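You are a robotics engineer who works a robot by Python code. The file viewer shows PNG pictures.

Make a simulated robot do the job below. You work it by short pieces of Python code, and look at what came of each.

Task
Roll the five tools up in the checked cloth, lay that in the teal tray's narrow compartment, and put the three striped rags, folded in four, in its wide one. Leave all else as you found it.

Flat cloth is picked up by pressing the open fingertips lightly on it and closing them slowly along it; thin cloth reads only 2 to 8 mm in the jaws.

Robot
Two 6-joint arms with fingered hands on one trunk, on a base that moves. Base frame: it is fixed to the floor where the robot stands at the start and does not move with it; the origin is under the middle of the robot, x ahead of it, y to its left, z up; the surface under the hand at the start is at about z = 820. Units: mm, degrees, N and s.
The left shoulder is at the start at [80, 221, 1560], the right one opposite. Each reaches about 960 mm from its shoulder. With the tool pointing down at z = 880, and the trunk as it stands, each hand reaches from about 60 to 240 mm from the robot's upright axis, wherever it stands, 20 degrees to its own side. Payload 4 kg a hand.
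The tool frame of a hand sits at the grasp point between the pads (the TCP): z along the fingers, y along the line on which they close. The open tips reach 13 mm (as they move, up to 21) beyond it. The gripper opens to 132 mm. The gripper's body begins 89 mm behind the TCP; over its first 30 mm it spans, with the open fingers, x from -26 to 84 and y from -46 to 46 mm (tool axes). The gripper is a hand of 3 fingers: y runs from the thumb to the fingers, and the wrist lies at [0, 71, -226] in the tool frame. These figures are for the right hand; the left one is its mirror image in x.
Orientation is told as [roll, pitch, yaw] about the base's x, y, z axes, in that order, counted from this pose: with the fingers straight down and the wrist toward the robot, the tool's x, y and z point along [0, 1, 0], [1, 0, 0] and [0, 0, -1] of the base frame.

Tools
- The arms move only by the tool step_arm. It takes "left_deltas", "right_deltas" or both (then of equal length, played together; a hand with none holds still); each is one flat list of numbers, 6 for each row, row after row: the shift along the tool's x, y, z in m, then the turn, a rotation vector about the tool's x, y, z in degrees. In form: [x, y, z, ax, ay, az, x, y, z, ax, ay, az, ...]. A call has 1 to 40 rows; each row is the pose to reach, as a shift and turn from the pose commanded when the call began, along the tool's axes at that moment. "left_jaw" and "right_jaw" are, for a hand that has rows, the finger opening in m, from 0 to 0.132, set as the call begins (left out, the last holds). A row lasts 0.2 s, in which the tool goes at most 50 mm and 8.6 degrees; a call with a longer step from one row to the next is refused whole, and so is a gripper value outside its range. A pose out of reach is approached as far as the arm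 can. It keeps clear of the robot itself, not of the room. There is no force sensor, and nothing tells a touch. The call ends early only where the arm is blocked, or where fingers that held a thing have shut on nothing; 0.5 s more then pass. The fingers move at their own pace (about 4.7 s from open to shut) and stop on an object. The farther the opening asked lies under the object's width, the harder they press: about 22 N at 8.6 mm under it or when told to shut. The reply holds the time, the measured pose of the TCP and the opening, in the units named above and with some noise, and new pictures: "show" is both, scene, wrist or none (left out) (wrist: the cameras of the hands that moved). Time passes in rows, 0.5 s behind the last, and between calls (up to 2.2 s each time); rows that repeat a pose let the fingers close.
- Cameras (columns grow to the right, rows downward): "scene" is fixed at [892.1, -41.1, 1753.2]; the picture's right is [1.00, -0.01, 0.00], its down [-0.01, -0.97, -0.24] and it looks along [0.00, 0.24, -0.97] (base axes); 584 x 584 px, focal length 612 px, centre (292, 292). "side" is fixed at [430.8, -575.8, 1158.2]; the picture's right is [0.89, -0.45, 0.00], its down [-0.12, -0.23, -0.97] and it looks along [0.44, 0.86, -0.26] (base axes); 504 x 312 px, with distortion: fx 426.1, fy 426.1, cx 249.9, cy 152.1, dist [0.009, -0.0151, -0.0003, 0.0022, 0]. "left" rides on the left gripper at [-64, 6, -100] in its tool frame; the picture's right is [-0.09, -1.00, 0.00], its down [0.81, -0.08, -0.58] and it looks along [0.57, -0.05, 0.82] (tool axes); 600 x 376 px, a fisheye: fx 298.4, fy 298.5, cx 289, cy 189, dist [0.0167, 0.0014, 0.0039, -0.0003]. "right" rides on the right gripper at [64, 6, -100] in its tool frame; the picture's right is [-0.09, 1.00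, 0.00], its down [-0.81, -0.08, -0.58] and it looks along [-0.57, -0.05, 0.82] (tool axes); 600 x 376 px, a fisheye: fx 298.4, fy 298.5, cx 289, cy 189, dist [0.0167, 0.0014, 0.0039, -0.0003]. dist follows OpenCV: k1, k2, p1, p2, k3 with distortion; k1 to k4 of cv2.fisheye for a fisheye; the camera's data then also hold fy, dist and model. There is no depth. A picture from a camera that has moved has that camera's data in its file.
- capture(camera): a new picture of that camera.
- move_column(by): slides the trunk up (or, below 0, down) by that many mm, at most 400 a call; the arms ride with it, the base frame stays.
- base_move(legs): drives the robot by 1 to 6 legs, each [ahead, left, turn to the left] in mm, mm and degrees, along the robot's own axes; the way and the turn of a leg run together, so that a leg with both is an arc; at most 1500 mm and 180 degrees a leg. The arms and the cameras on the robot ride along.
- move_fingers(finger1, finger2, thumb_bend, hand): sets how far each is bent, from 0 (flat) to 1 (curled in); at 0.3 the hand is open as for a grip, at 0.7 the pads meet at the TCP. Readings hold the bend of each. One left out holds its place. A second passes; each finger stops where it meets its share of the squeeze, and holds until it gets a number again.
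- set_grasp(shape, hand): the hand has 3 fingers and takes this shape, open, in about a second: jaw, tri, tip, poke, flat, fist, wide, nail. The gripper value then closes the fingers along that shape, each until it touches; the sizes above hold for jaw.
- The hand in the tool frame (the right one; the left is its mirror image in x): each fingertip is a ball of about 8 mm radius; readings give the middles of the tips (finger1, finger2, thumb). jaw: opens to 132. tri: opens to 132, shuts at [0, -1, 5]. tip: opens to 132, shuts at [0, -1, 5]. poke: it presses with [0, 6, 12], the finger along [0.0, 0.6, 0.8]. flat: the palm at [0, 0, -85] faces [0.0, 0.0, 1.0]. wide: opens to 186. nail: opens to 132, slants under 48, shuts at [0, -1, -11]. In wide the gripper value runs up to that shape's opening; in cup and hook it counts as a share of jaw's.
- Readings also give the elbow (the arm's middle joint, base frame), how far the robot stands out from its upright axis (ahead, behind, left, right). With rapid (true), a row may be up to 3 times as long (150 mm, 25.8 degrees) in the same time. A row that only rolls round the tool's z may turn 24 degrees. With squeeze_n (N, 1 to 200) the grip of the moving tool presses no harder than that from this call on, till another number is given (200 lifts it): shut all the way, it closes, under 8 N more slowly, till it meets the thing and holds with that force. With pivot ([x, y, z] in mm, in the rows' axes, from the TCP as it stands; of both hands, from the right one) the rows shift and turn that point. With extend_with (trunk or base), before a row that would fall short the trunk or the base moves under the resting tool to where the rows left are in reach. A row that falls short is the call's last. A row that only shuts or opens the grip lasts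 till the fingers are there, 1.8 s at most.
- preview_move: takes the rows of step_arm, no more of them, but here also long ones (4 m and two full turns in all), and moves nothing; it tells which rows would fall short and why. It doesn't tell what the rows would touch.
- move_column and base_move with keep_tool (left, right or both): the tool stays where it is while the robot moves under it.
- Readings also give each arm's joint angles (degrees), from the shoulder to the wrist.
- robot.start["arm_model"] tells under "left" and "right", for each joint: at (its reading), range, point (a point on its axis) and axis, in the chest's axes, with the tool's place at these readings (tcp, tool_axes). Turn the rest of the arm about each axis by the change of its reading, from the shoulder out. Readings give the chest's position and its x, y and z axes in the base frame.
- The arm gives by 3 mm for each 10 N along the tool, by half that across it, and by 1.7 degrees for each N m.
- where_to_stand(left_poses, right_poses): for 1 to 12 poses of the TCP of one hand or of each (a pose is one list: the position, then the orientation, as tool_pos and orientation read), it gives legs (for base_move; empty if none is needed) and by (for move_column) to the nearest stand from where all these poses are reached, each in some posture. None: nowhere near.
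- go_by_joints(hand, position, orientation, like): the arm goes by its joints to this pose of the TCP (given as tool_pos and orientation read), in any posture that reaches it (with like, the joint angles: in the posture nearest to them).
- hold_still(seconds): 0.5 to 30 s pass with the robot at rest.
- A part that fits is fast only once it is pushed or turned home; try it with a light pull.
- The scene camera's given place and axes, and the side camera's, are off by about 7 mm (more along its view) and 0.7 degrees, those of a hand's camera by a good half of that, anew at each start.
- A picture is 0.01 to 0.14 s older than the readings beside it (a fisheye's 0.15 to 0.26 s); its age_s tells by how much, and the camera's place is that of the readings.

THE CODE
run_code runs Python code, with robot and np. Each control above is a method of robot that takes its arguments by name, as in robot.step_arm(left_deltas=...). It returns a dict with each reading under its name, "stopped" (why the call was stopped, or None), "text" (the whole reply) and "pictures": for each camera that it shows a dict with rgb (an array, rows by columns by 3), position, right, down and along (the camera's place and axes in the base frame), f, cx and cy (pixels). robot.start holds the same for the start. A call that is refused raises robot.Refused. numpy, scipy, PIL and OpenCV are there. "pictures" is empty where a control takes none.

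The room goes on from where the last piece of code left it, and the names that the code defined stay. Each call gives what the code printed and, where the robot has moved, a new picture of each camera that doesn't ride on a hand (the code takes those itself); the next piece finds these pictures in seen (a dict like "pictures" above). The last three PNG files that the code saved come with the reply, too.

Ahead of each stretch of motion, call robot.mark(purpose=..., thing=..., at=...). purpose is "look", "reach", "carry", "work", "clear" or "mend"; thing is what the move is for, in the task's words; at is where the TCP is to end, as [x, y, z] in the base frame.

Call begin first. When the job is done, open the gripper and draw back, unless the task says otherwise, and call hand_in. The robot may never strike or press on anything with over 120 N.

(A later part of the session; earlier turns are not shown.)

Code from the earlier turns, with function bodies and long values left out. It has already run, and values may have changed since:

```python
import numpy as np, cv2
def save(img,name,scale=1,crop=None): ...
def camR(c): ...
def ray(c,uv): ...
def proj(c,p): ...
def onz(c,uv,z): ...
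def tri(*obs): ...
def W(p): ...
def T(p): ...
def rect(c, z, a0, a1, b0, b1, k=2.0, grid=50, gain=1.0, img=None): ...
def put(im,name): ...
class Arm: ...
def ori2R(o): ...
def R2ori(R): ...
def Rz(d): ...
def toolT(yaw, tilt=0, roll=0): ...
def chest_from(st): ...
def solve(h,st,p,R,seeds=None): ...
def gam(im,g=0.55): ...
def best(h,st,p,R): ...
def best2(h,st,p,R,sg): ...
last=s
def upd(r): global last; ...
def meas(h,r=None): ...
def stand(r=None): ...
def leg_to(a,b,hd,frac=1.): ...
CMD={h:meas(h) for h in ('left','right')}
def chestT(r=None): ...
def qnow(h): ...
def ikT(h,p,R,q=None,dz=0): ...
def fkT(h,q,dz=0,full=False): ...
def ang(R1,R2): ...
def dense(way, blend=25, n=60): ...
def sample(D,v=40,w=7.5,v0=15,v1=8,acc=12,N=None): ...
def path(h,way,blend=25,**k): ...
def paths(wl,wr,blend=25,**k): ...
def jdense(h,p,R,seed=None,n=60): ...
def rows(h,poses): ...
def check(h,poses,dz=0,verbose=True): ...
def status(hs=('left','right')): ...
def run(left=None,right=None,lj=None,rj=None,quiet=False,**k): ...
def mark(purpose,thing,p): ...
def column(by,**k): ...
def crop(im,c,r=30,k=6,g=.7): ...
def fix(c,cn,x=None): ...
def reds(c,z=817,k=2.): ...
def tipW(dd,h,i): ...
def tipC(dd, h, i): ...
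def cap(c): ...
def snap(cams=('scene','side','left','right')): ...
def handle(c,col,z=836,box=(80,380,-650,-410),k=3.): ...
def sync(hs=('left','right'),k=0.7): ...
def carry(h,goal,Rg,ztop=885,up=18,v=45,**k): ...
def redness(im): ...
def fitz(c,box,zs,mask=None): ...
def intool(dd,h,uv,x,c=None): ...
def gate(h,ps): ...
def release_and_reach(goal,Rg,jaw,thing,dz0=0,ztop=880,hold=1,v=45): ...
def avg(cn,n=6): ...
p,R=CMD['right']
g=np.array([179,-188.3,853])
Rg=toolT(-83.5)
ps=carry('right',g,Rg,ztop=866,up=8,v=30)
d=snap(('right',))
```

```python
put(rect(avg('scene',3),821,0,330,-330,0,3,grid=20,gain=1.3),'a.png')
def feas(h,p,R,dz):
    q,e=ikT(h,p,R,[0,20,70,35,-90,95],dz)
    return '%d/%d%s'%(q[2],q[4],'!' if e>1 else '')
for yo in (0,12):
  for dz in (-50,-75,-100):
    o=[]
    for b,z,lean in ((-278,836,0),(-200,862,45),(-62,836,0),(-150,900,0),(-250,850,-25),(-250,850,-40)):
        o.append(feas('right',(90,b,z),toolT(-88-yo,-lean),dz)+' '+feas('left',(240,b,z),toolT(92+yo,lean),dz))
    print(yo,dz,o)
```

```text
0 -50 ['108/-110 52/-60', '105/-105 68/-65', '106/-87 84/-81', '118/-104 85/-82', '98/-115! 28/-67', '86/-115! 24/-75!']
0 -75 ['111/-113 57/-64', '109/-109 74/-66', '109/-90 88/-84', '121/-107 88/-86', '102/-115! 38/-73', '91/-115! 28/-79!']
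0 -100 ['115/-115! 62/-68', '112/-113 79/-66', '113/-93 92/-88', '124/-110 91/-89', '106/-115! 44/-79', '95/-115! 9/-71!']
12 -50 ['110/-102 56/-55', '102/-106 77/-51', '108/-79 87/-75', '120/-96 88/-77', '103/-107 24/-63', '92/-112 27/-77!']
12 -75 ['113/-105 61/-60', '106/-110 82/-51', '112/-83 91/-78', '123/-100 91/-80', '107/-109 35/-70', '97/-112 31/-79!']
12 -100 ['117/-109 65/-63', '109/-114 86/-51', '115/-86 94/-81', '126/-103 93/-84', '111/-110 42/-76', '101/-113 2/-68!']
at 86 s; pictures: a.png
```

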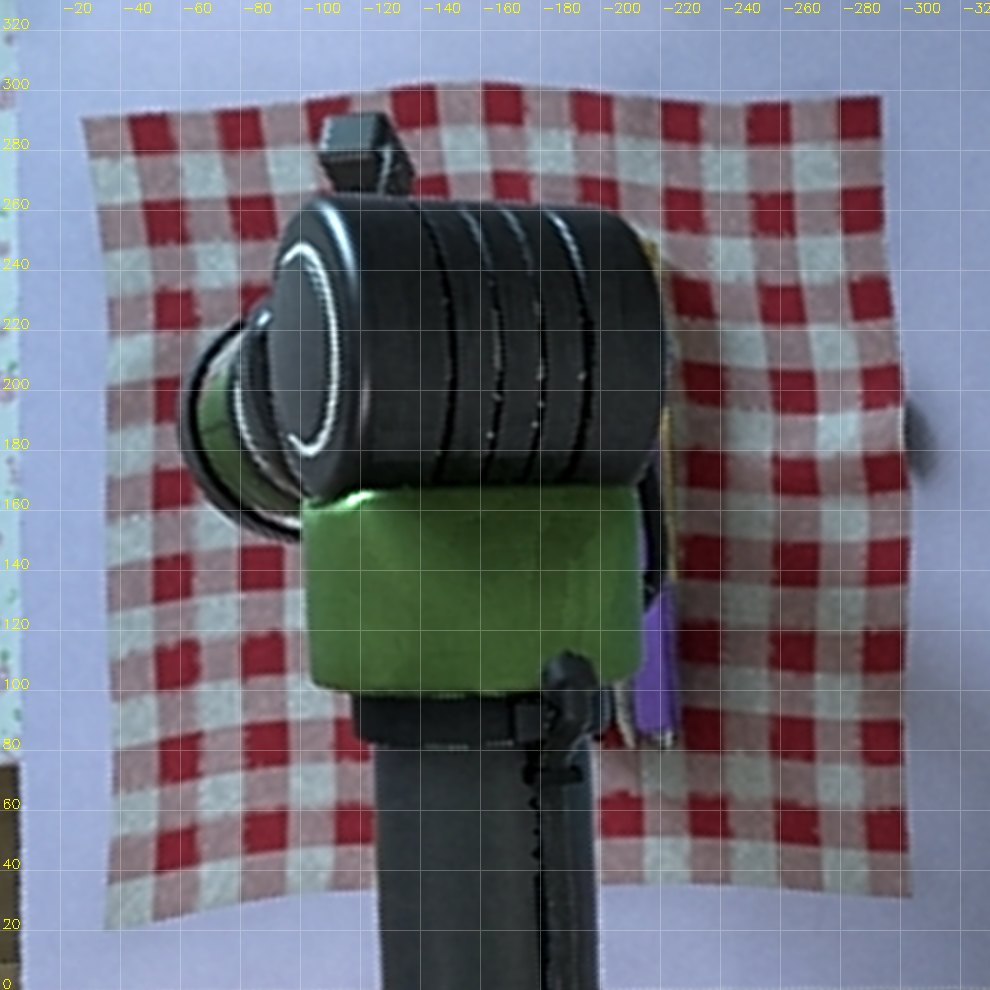

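```python
run(right=[(np.array([179.5,-188.6,849.5]),Rg)])
p,R=CMD['right']
gR=np.array([90,-277,915.]); RR=toolT(-98,-2)
gL=np.array([240,-270,915.]); RL=toolT(92,-2)
Dr=dense([(p+[0,3.5,0.5],R),(p+[0,3.5,26],R),(gR,RR)],12)
sync(('left',),1)
Dl=dense([CMD['left'],([240,-150,935],RL),(gL,RL)],40)
pr=[(p+[0,2,0.2],R),(p+[0,3.5,0.5],R)]+sample(Dr,v=30,v0=10,v1=8,acc=8)
pl=sample(Dl,v=38,N=len(pr)+5)
gate('right',pr); gate('left',pl)
print([round(float(np.linalg.norm(a[0]-b[0]))) for a,b in zip(pl,pr+[pr[-1]]*5)])
mark('reach','checked cloth',gR-[0,0,60])
run(pl,pr,lj=28,rj=28)
column(-60)
for h in CMD: CMD[h]=(CMD[h][0]+[0,0,-60],CMD[h][1])
status()
d=snap()
save(np.vstack([gam(d['left']['rgb'],.8),gam(d['right']['rgb'],.8)]),'a.png',2)
put(np.hstack([rect(d[h],821,20,320,-330,-150,3.5,grid=10,gain=1.6) for h in ('left','right')]),'b.png')
```

```text
right pos [ 179.2 -188.5  850.2] err [-0.3  0.1  0.7] ang err 0.1 w 8.8 tips [[12.1, 10.8, 4.9], [-12.1, 11.1, 4.9], [-0.4, -13.1, 2.5]] q [ -5.   5.  90.  40. -98.  88.]
t 86.2 stopped None chest z 1455.3
wall 1
right rows 10 min margin 8 err 0.0 q end [   9.   -8.  115.   40. -107.   96.] elbow min 88 j6 -107..-97
left rows 15 min margin 9 err 0.0 q end [-37.  34.  59.  29. -67. 129.] elbow min 59 j6 -106..-67
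[281, 264, 237, 207, 196, 193, 194, 195, 191, 182, 168, 158, 153, 151, 150]
left pos [ 240.6 -271.   913.6] err [ 0.6 -1.  -1.4] ang err 0.3 w 27.6 tips [[-11.3, 21.1, 4.6], [12.5, 20.6, 5.3], [-0.8, -22.1, 4.5]] q [-37.  33.  60.  29. -67. 129.]
right pos [  89.8 -276.7  915.1] err [-0.2  0.3  0.1] ang err 0.2 w 28.5 tips [[11.9, 22.8, 5.3], [-11.7, 22.0, 5.7], [0.0, -23.0, 4.2]] q [   9.   -8.  115.   40. -108.   96.]
t 90.5 stopped None chest z 1455.3
wall 8
left pos [ 240.7 -271.3  854.1] err [ 0.7 -1.3 -0.9] ang err 0.2 w 27.6 tips [[-11.3, 21.1, 4.6], [12.5, 20.6, 5.3], [-0.8, -22.1, 4.5]] q [-37.  33.  60.  29. -67. 129.]
right pos [  90.1 -277.1  855.9] err [ 0.1 -0.1  0.9] ang err 0.3 w 28.5 tips [[11.9, 22.8, 5.3], [-11.7, 22.0, 5.7], [0.0, -23.0, 4.2]] q [  10.   -8.  116.   40. -108.   96.]
t 91.7 stopped None chest z 1394.8
at 92 s; pictures: scene, side, a.png, b.png
```

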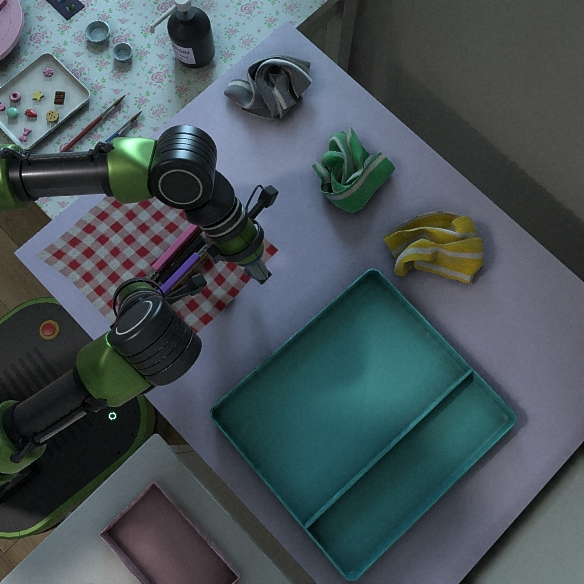

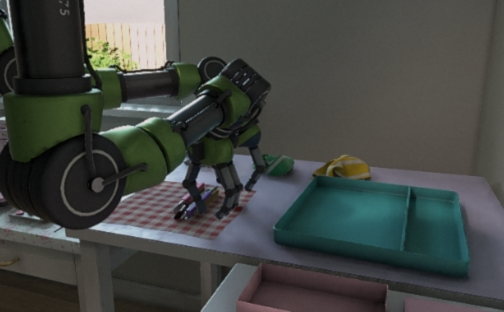

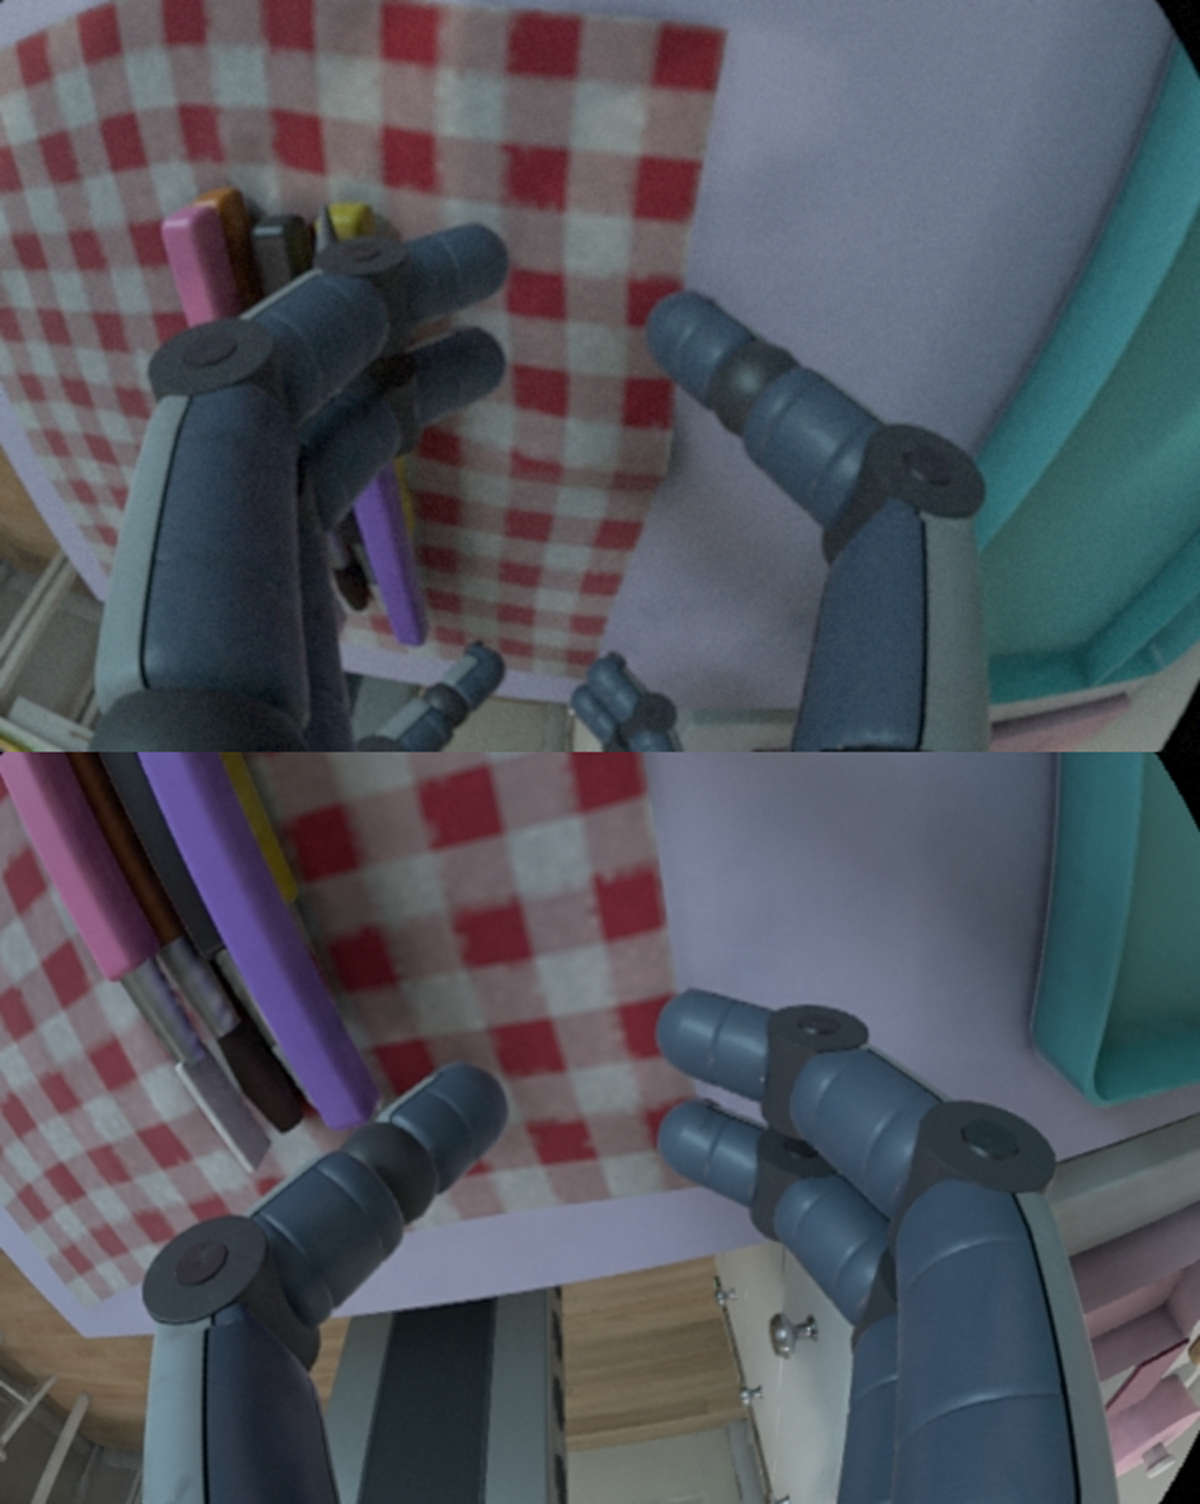

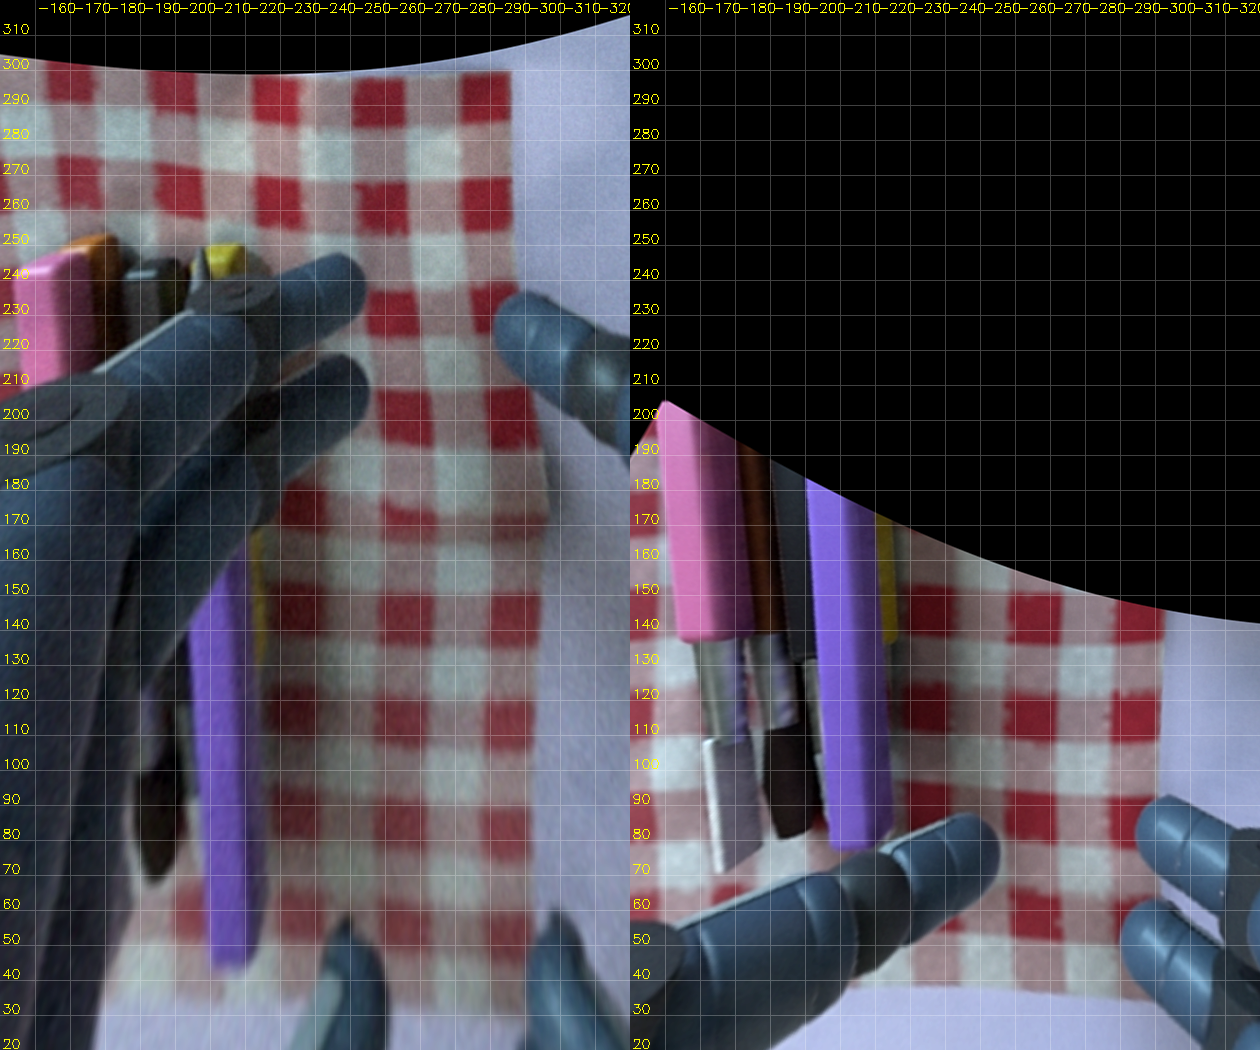

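```python
sync(k=0.8)
gL=np.array([240.5,-270.5,835.2]); gR=np.array([90,-274.8,835.2])
mark('reach','checked cloth',gR)
pl,pr=paths([(gL,RL)],[(gR,RR)],v=8,v0=8,v1=2,acc=3)
run(pl,pr)
d=snap(('left','right'))
save(np.vstack([gam(d['left']['rgb'],.8),gam(d['right']['rgb'],.8)]),'a.png',2)
```

```text
left pos [ 240.2 -270.3  836.2] err [-0.3  0.2  1. ] ang err 0.2 w 27.6 tips [[-11.3, 21.1, 4.6], [12.5, 20.6, 5.3], [-0.8, -22.1, 4.5]] q [-37.  33.  57.  29. -65. 128.]
right pos [  89.9 -274.4  835.5] err [-0.1  0.4  0.3] ang err 0.2 w 28.6 tips [[11.9, 22.8, 5.3], [-11.7, 22.0, 5.7], [0.0, -23.0, 4.2]] q [   9.   -9.  113.   39. -105.   94.]
t 92.7 stopped None chest z 1395.2
wall 3
at 93 s; pictures: scene, side, a.png
```

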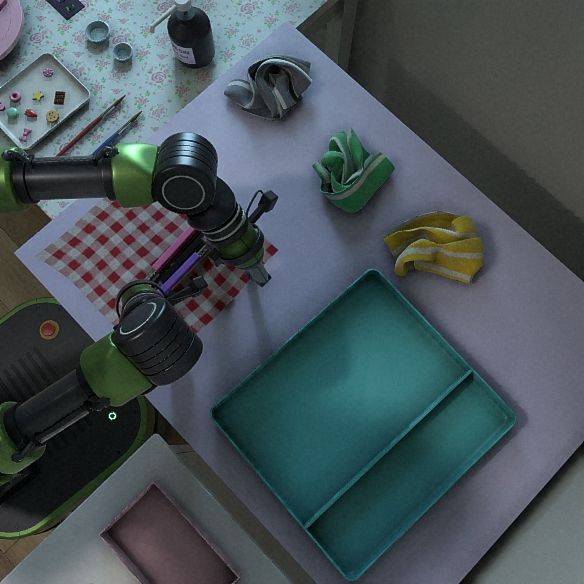

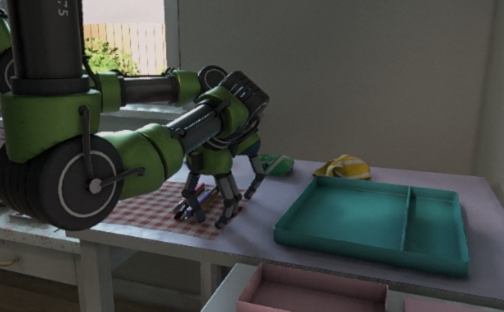

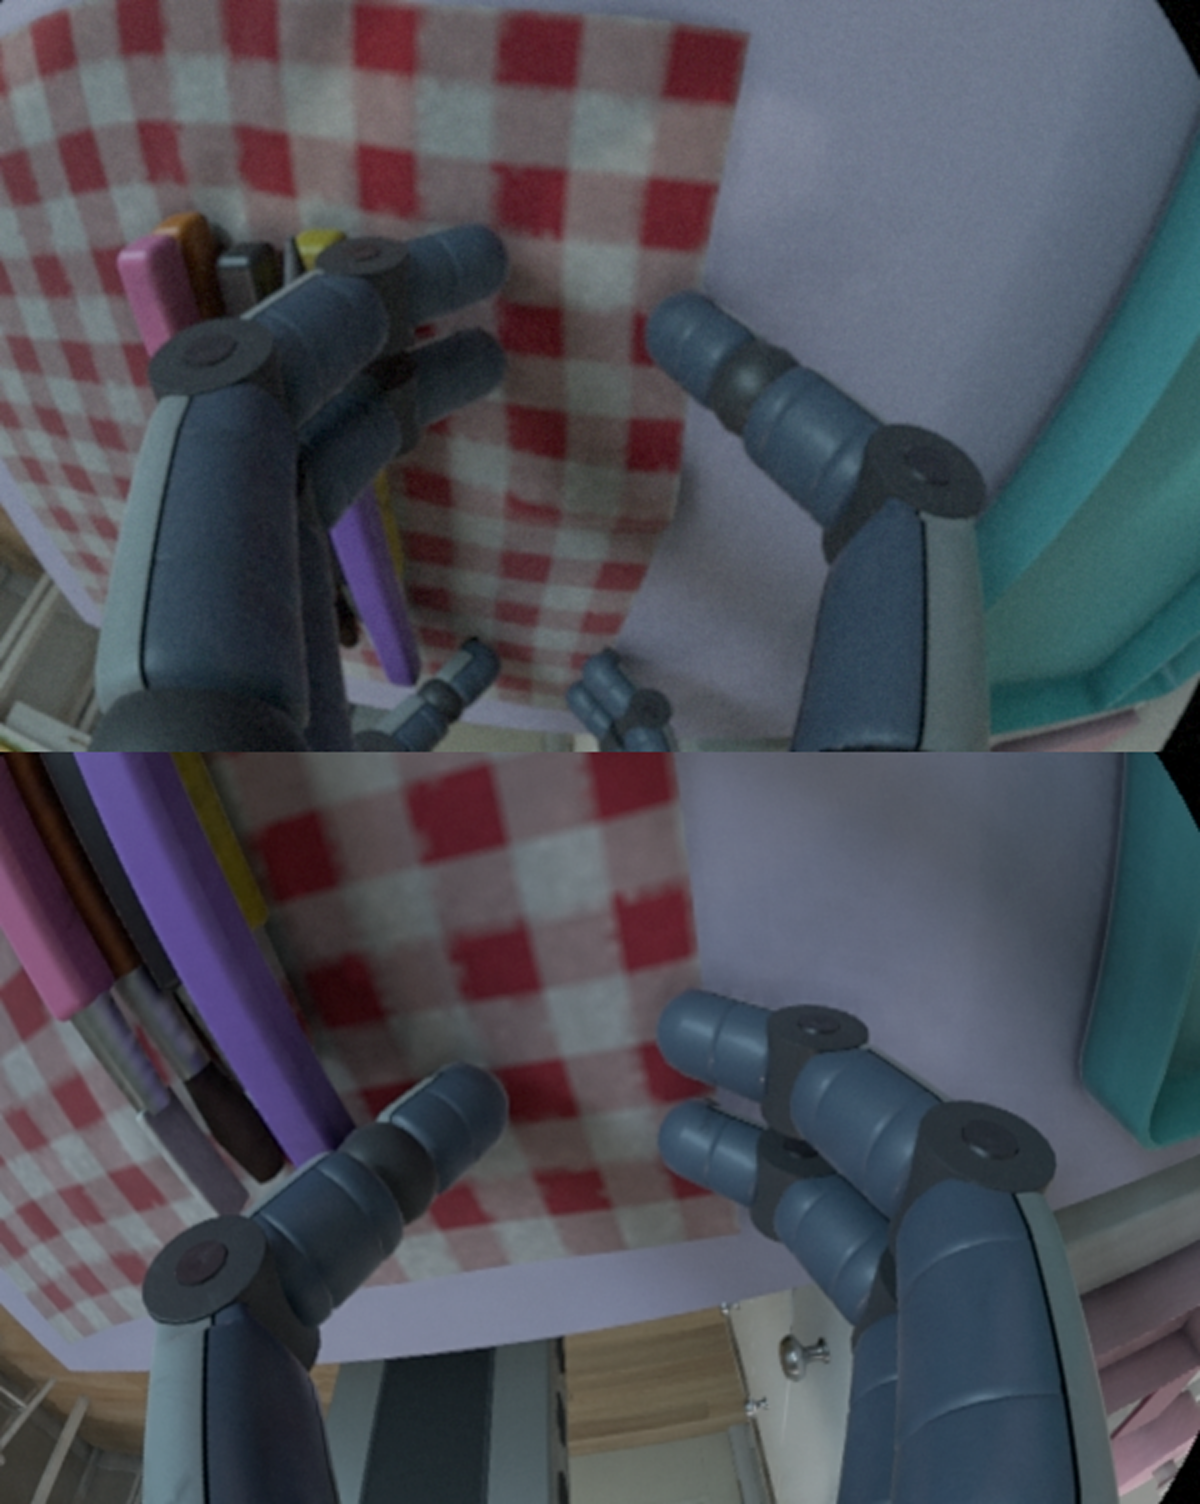

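```python
gL[2]=833.8; gR[2]=833.6
run([(gL,RL)],[(gR,RR)])
```

```text
left pos [ 240.2 -270.9  835.5] err [-0.3 -0.4  1.7] ang err 0.3 w 27.9 tips [[-11.3, 21.1, 4.6], [12.5, 20.6, 5.3], [-0.8, -22.1, 4.5]] q [-37.  34.  56.  30. -64. 127.]
right pos [  89.8 -274.2  835.2] err [-0.2  0.6  1.6] ang err 0.3 w 28.7 tips [[11.9, 22.8, 5.3], [-11.7, 22.0, 5.7], [0.0, -23.0, 4.2]] q [   9.   -9.  112.   40. -105.   94.]
t 93.3 stopped None chest z 1395.3
wall 6
at 93 s; pictures: scene, side
```

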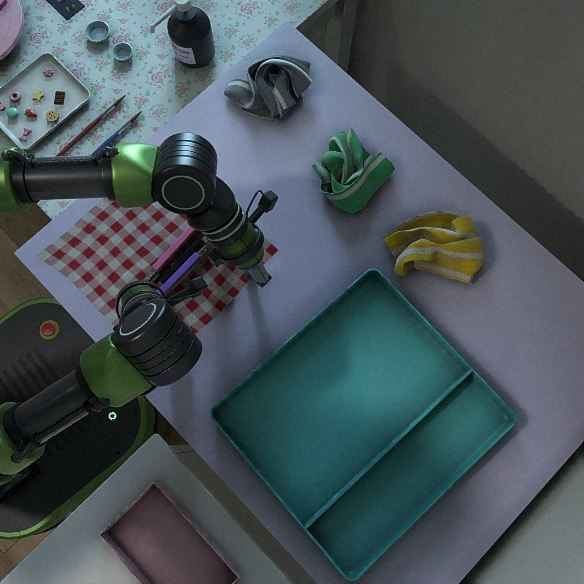

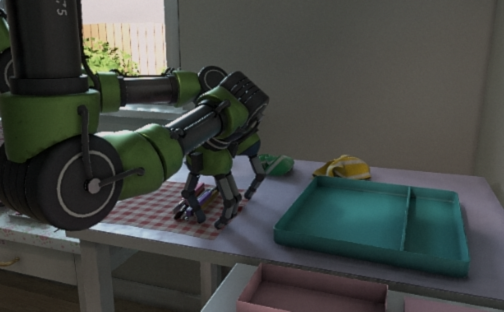

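```python
ts=[.25,.5,.75,1,1,1]
mark('work','checked cloth',gR+[0,10,0])
run([(gL+np.array([0,10,0.3])*t,RL) for t in ts],[(gR+np.array([1.3,10,0.3])*t,RR) for t in ts],lj=0,rj=0,squeeze_n=12)
d=snap(('left','right'))
save(np.vstack([gam(d['left']['rgb'],.8),gam(d['right']['rgb'],.8)]),'a.png',2)
```

```text
left pos [ 240.5 -260.6  835.7] err [-0.  -0.1  1.6] ang err 0.3 w 0.0 tips [[-12.4, 4.1, 6.5], [11.8, 5.0, 6.1], [-0.8, -6.2, 4.2]] q [-36.  32.  58.  30. -66. 127.]
right pos [  91.7 -263.7  836. ] err [0.4 1.1 2.1] ang err 0.3 w 0.0 tips [[12.0, 2.5, 6.6], [-11.8, 3.4, 5.7], [0.6, -4.7, 5.3]] q [   7.   -9.  113.   39. -103.   95.]
t 95.1 stopped None chest z 1395.2
wall 15
at 95 s; pictures: scene, side, a.png
```

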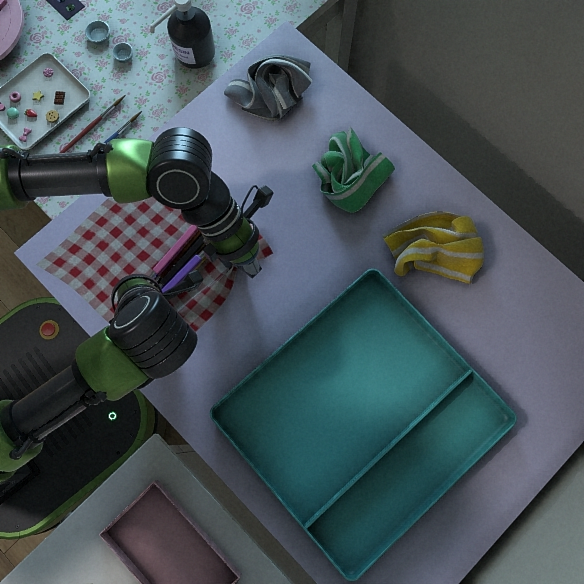

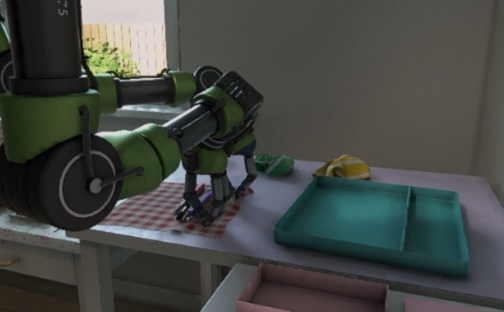

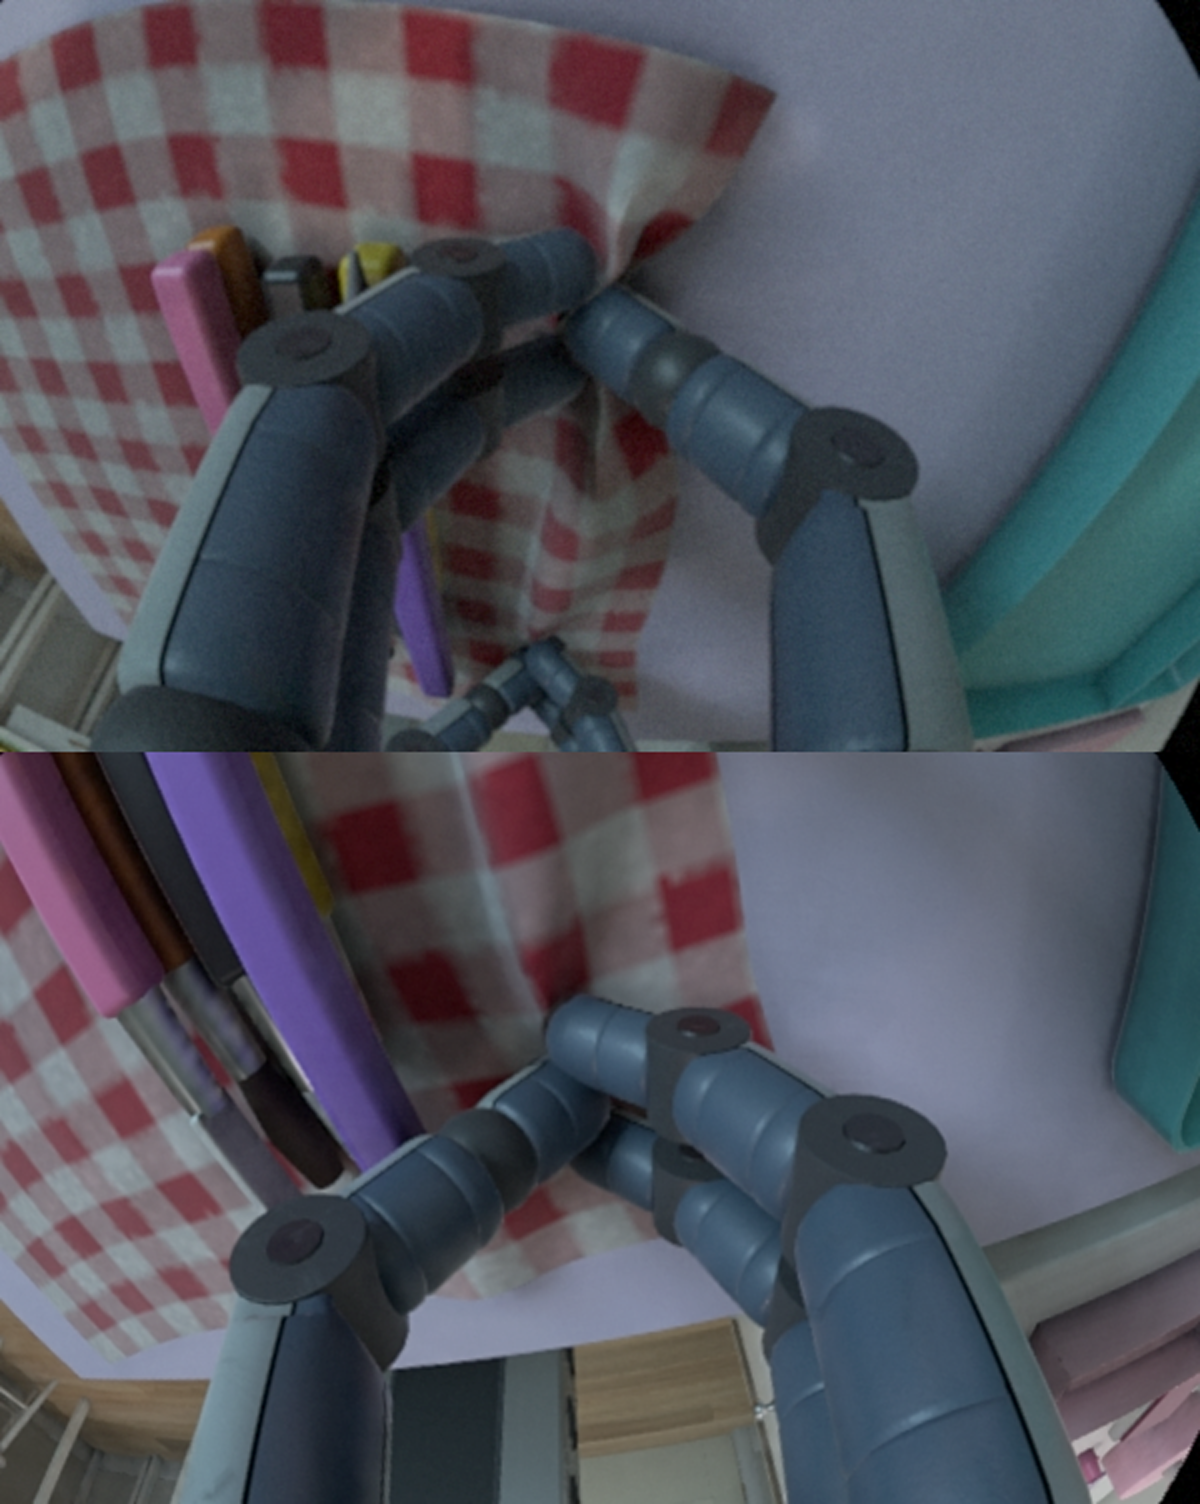

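```python
pl,pr=paths([(CMD['left'][0]+[0,3,15],RL)],[(CMD['right'][0]+[0,3,15],RR)],v=7,v0=5,v1=5,acc=3)
mark('work','checked cloth',pr[-1][0])
run(pl,pr)
d=snap()
save(np.vstack([gam(d['left']['rgb'],.8),gam(d['right']['rgb'],.8)]),'a.png',2)
save(gam(d['side']['rgb'],.7),'b.png',8,(150,160,290,250))
```

```text
left pos [ 240.2 -257.3  848.3] err [-0.3  0.2 -0.8] ang err 0.3 w 0.0 tips [[-11.4, 4.2, 5.6], [11.8, 3.8, 5.8], [-0.8, -6.2, 4.2]] q [-36.  31.  62.  29. -68. 128.]
right pos [  91.  -260.8  848.3] err [-0.3  1.  -0.6] ang err 0.3 w 0.0 tips [[12.8, 3.8, 6.4], [-11.8, 3.4, 5.7], [0.6, -4.7, 5.3]] q [   7.   -9.  115.   40. -105.   97.]
t 96.6 stopped None chest z 1395.1
wall 11
at 99 s; pictures: scene, side, a.png, b.png
```

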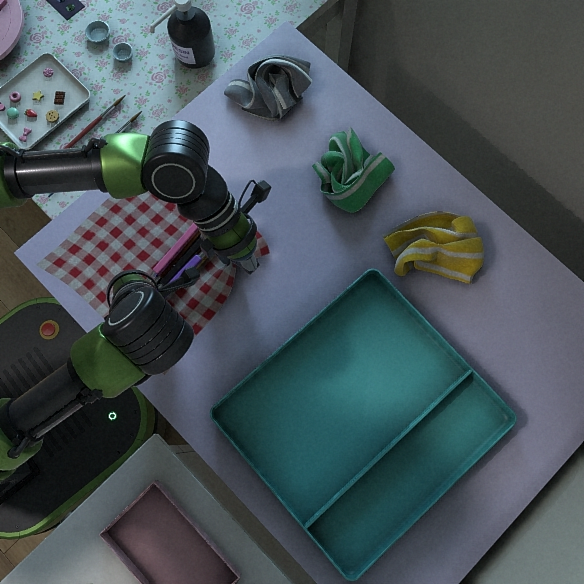

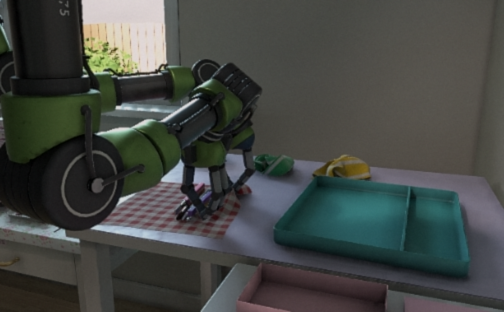

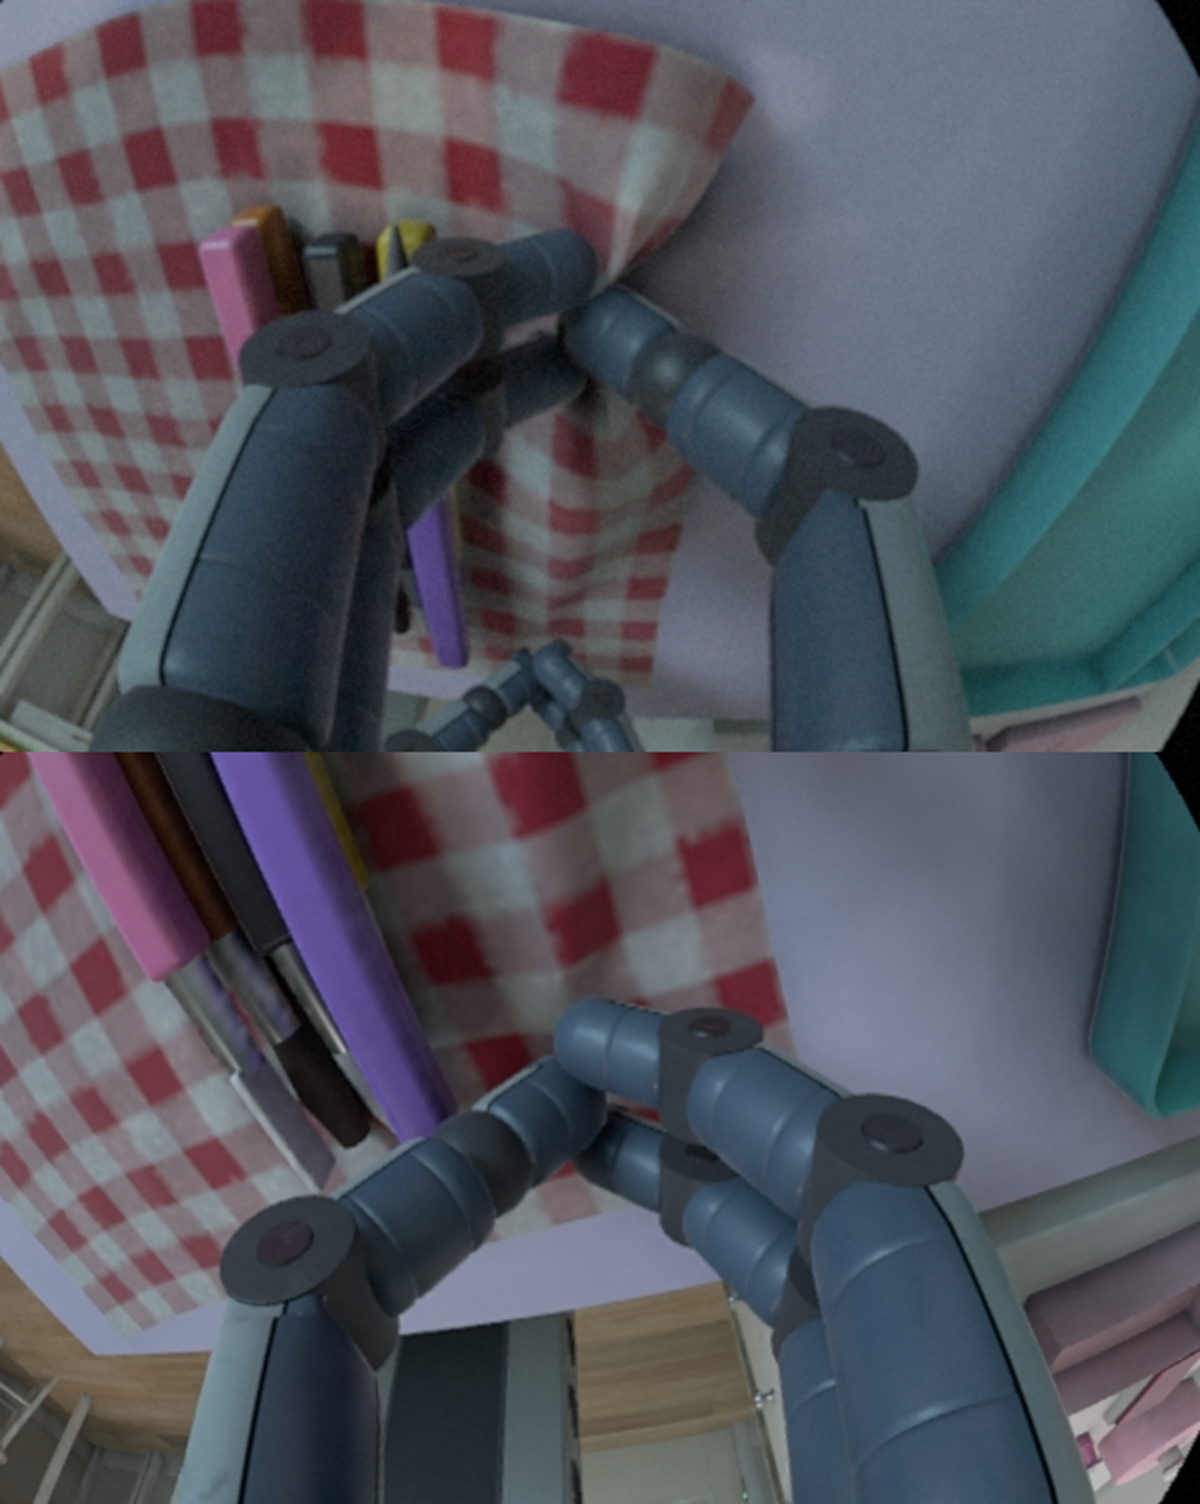

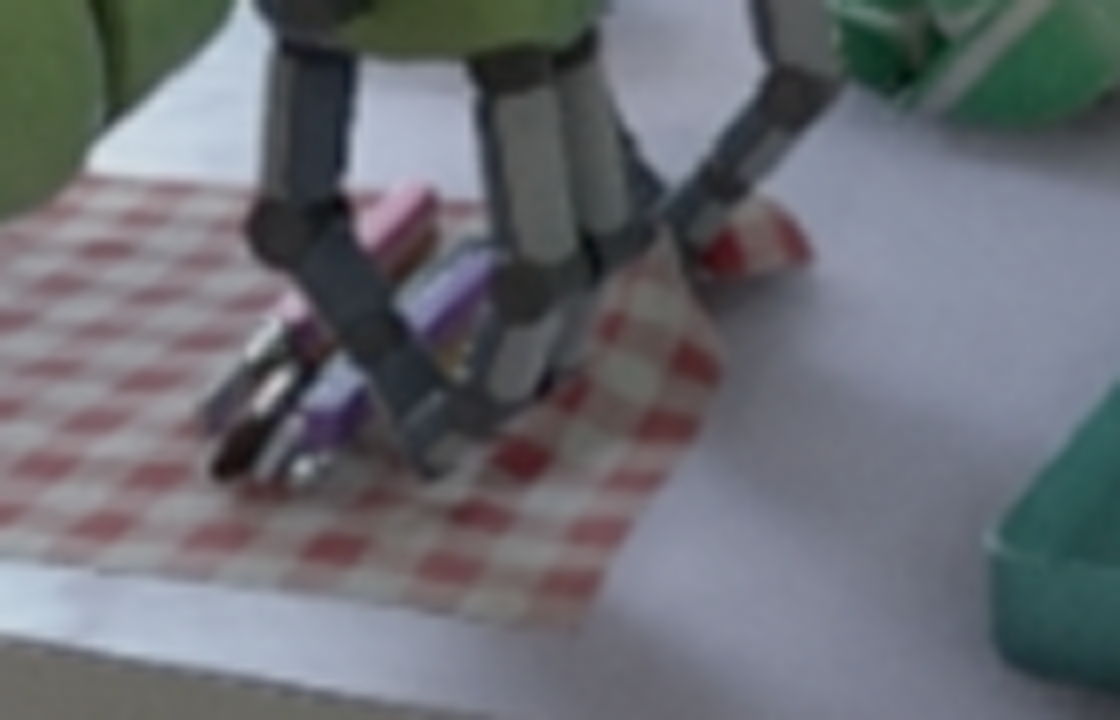

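```python
put(rect(d['right'],821,20,160,-330,-200,6,grid=10,gain=1.6),'b.png')
RR=toolT(-94,-1)
gR=np.array([72,-267.5,833.6])
p,R=CMD['right']
ps=[(p+np.array([-4,-2,0]),R),(p+np.array([-9,-4,0]),toolT(-97,-2)),(p+np.array([-14,-5,0]),toolT(-95,-1.5)),(gR+[1,0,13],RR),(gR+[0,0,10],RR),(gR+[0,0,7],RR),(gR+[0,0,4],RR),(gR+[0,0,1.5],RR),(gR,RR)]
gate('right',ps); mark('mend','checked cloth',gR)
run(right=ps,rj=34)
d=snap(('right',)); save(gam(d['right']['rgb'],.8),'a.png',2)
p,R=meas('right'); print([p+R@np.array(t) for t in last['right_fingertips']])
```

```text
right rows 9 min margin 7 err 0.0 q end [   9.  -10.  114.   40. -106.   91.] elbow min 114 j6 -108..-105
right pos [  72.1 -266.9  835.1] err [0.1 0.6 1.5] ang err 0.3 w 34.8 tips [[11.6, 24.9, 5.5], [-12.0, 25.1, 5.3], [-0.2, -25.7, 4.4]] q [   9.  -11.  114.   40. -106.   91.]
t 101.8 stopped None chest z 1395.2
wall 20
[array([  81.9, -292.6,  830.1]), array([  58.3, -291.1,  830.2]), array([  73.8, -241.3,  830.3])]
at 102 s; pictures: scene, side, b.png, a.png
```

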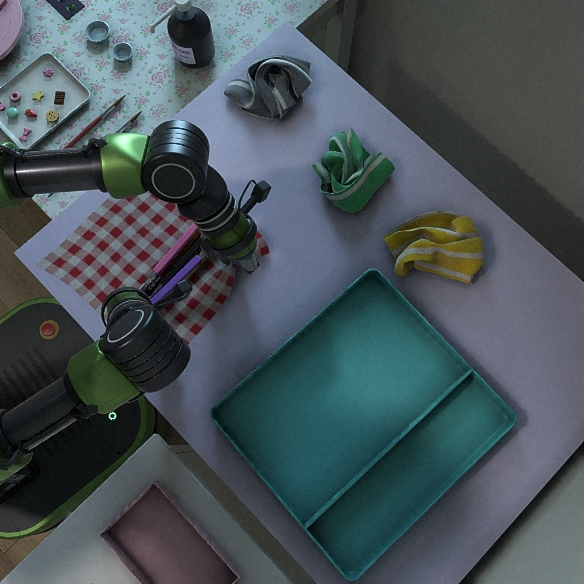

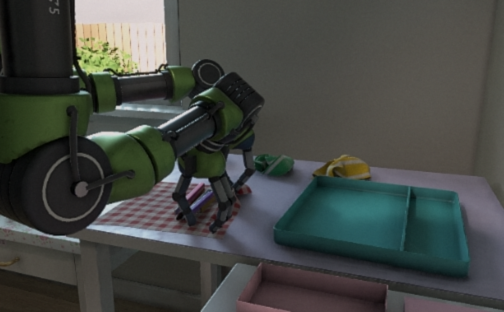

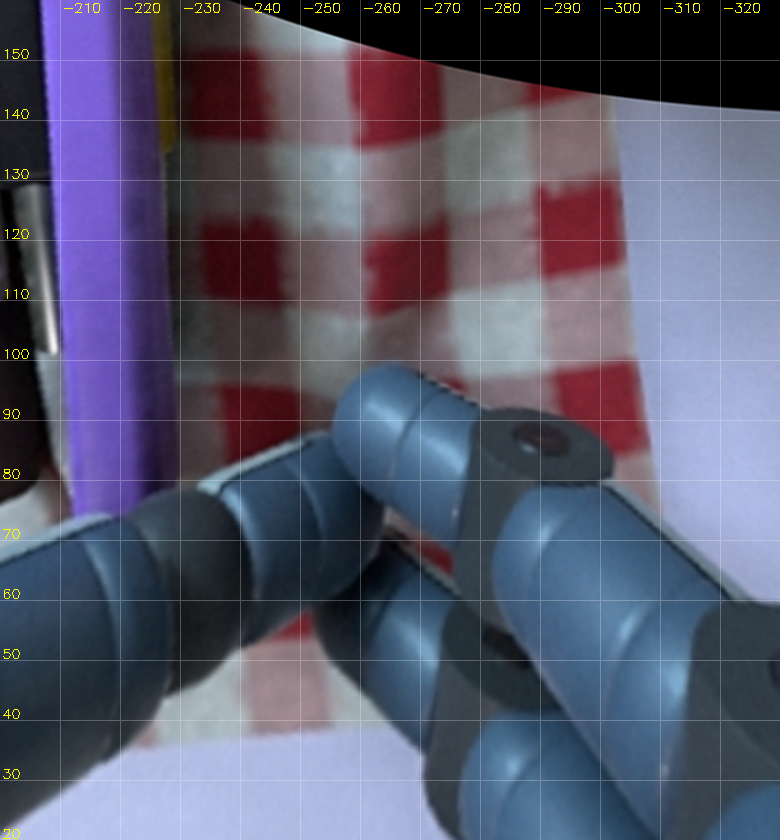

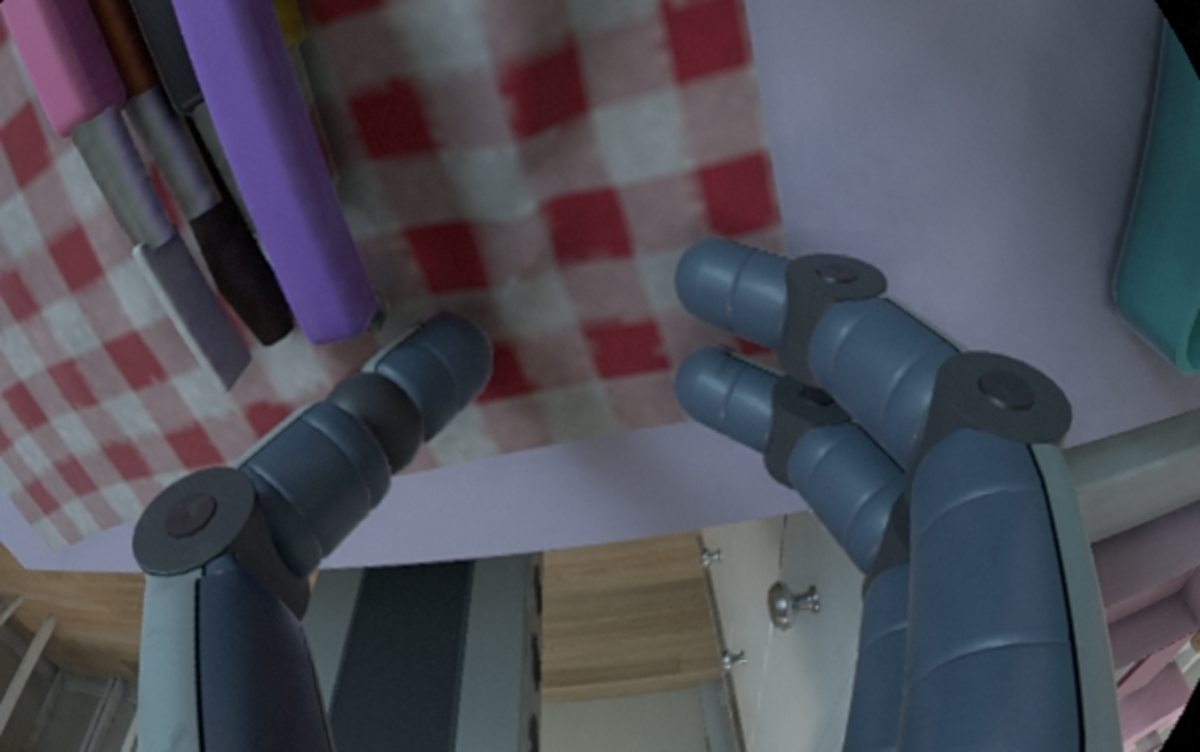

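```python
gR=np.array([74,-277.5,833.6]); RR=toolT(-90,-1)
p,R=CMD['right']
ps=[(p+[0,0,6],R),(p+[1,-5,8],toolT(-92,-1)),(gR+[0,0,6],RR),(gR+[0,0,2],RR),(gR,RR)]
gate('right',ps); mark('mend','checked cloth',gR)
run(right=ps,rj=31)
d0=snap(('right',)); save(gam(d0['right']['rgb'],.8),'a.png',2)
ts=[.12,.25,.38,.5,.62,.75,.88,1,1,1]
run(right=[(gR+np.array([0,9,0.2])*t,RR) for t in ts],rj=0,squeeze_n=6)
d=snap(('right','left')); save(np.vstack([gam(d['left']['rgb'],.8),gam(d['right']['rgb'],.8)]),'b.png',2)
```

```text
right rows 5 min margin 4 err 0.0 q end [  10.   -9.  112.   40. -110.   87.] elbow min 112 j6 -111..-107
right pos [  73.7 -277.3  835.1] err [-0.3  0.2  1.5] ang err 0.3 w 30.2 tips [[11.2, 23.9, 5.7], [-11.7, 24.1, 5.3], [0.0, -23.4, 4.5]] q [  11.  -10.  113.   40. -110.   87.]
t 103.1 stopped None chest z 1395.2
wall 9
right pos [  73.9 -268.4  835.6] err [-0.1  0.1  1.8] ang err 0.3 w 0.0 tips [[11.7, 3.2, 6.4], [-11.8, 3.2, 6.0], [0.6, -7.7, 3.7]] q [   9.  -10.  114.   40. -109.   88.]
t 105.2 stopped None chest z 1395.2
wall 16
at 105 s; pictures: scene, side, a.png, b.png
```

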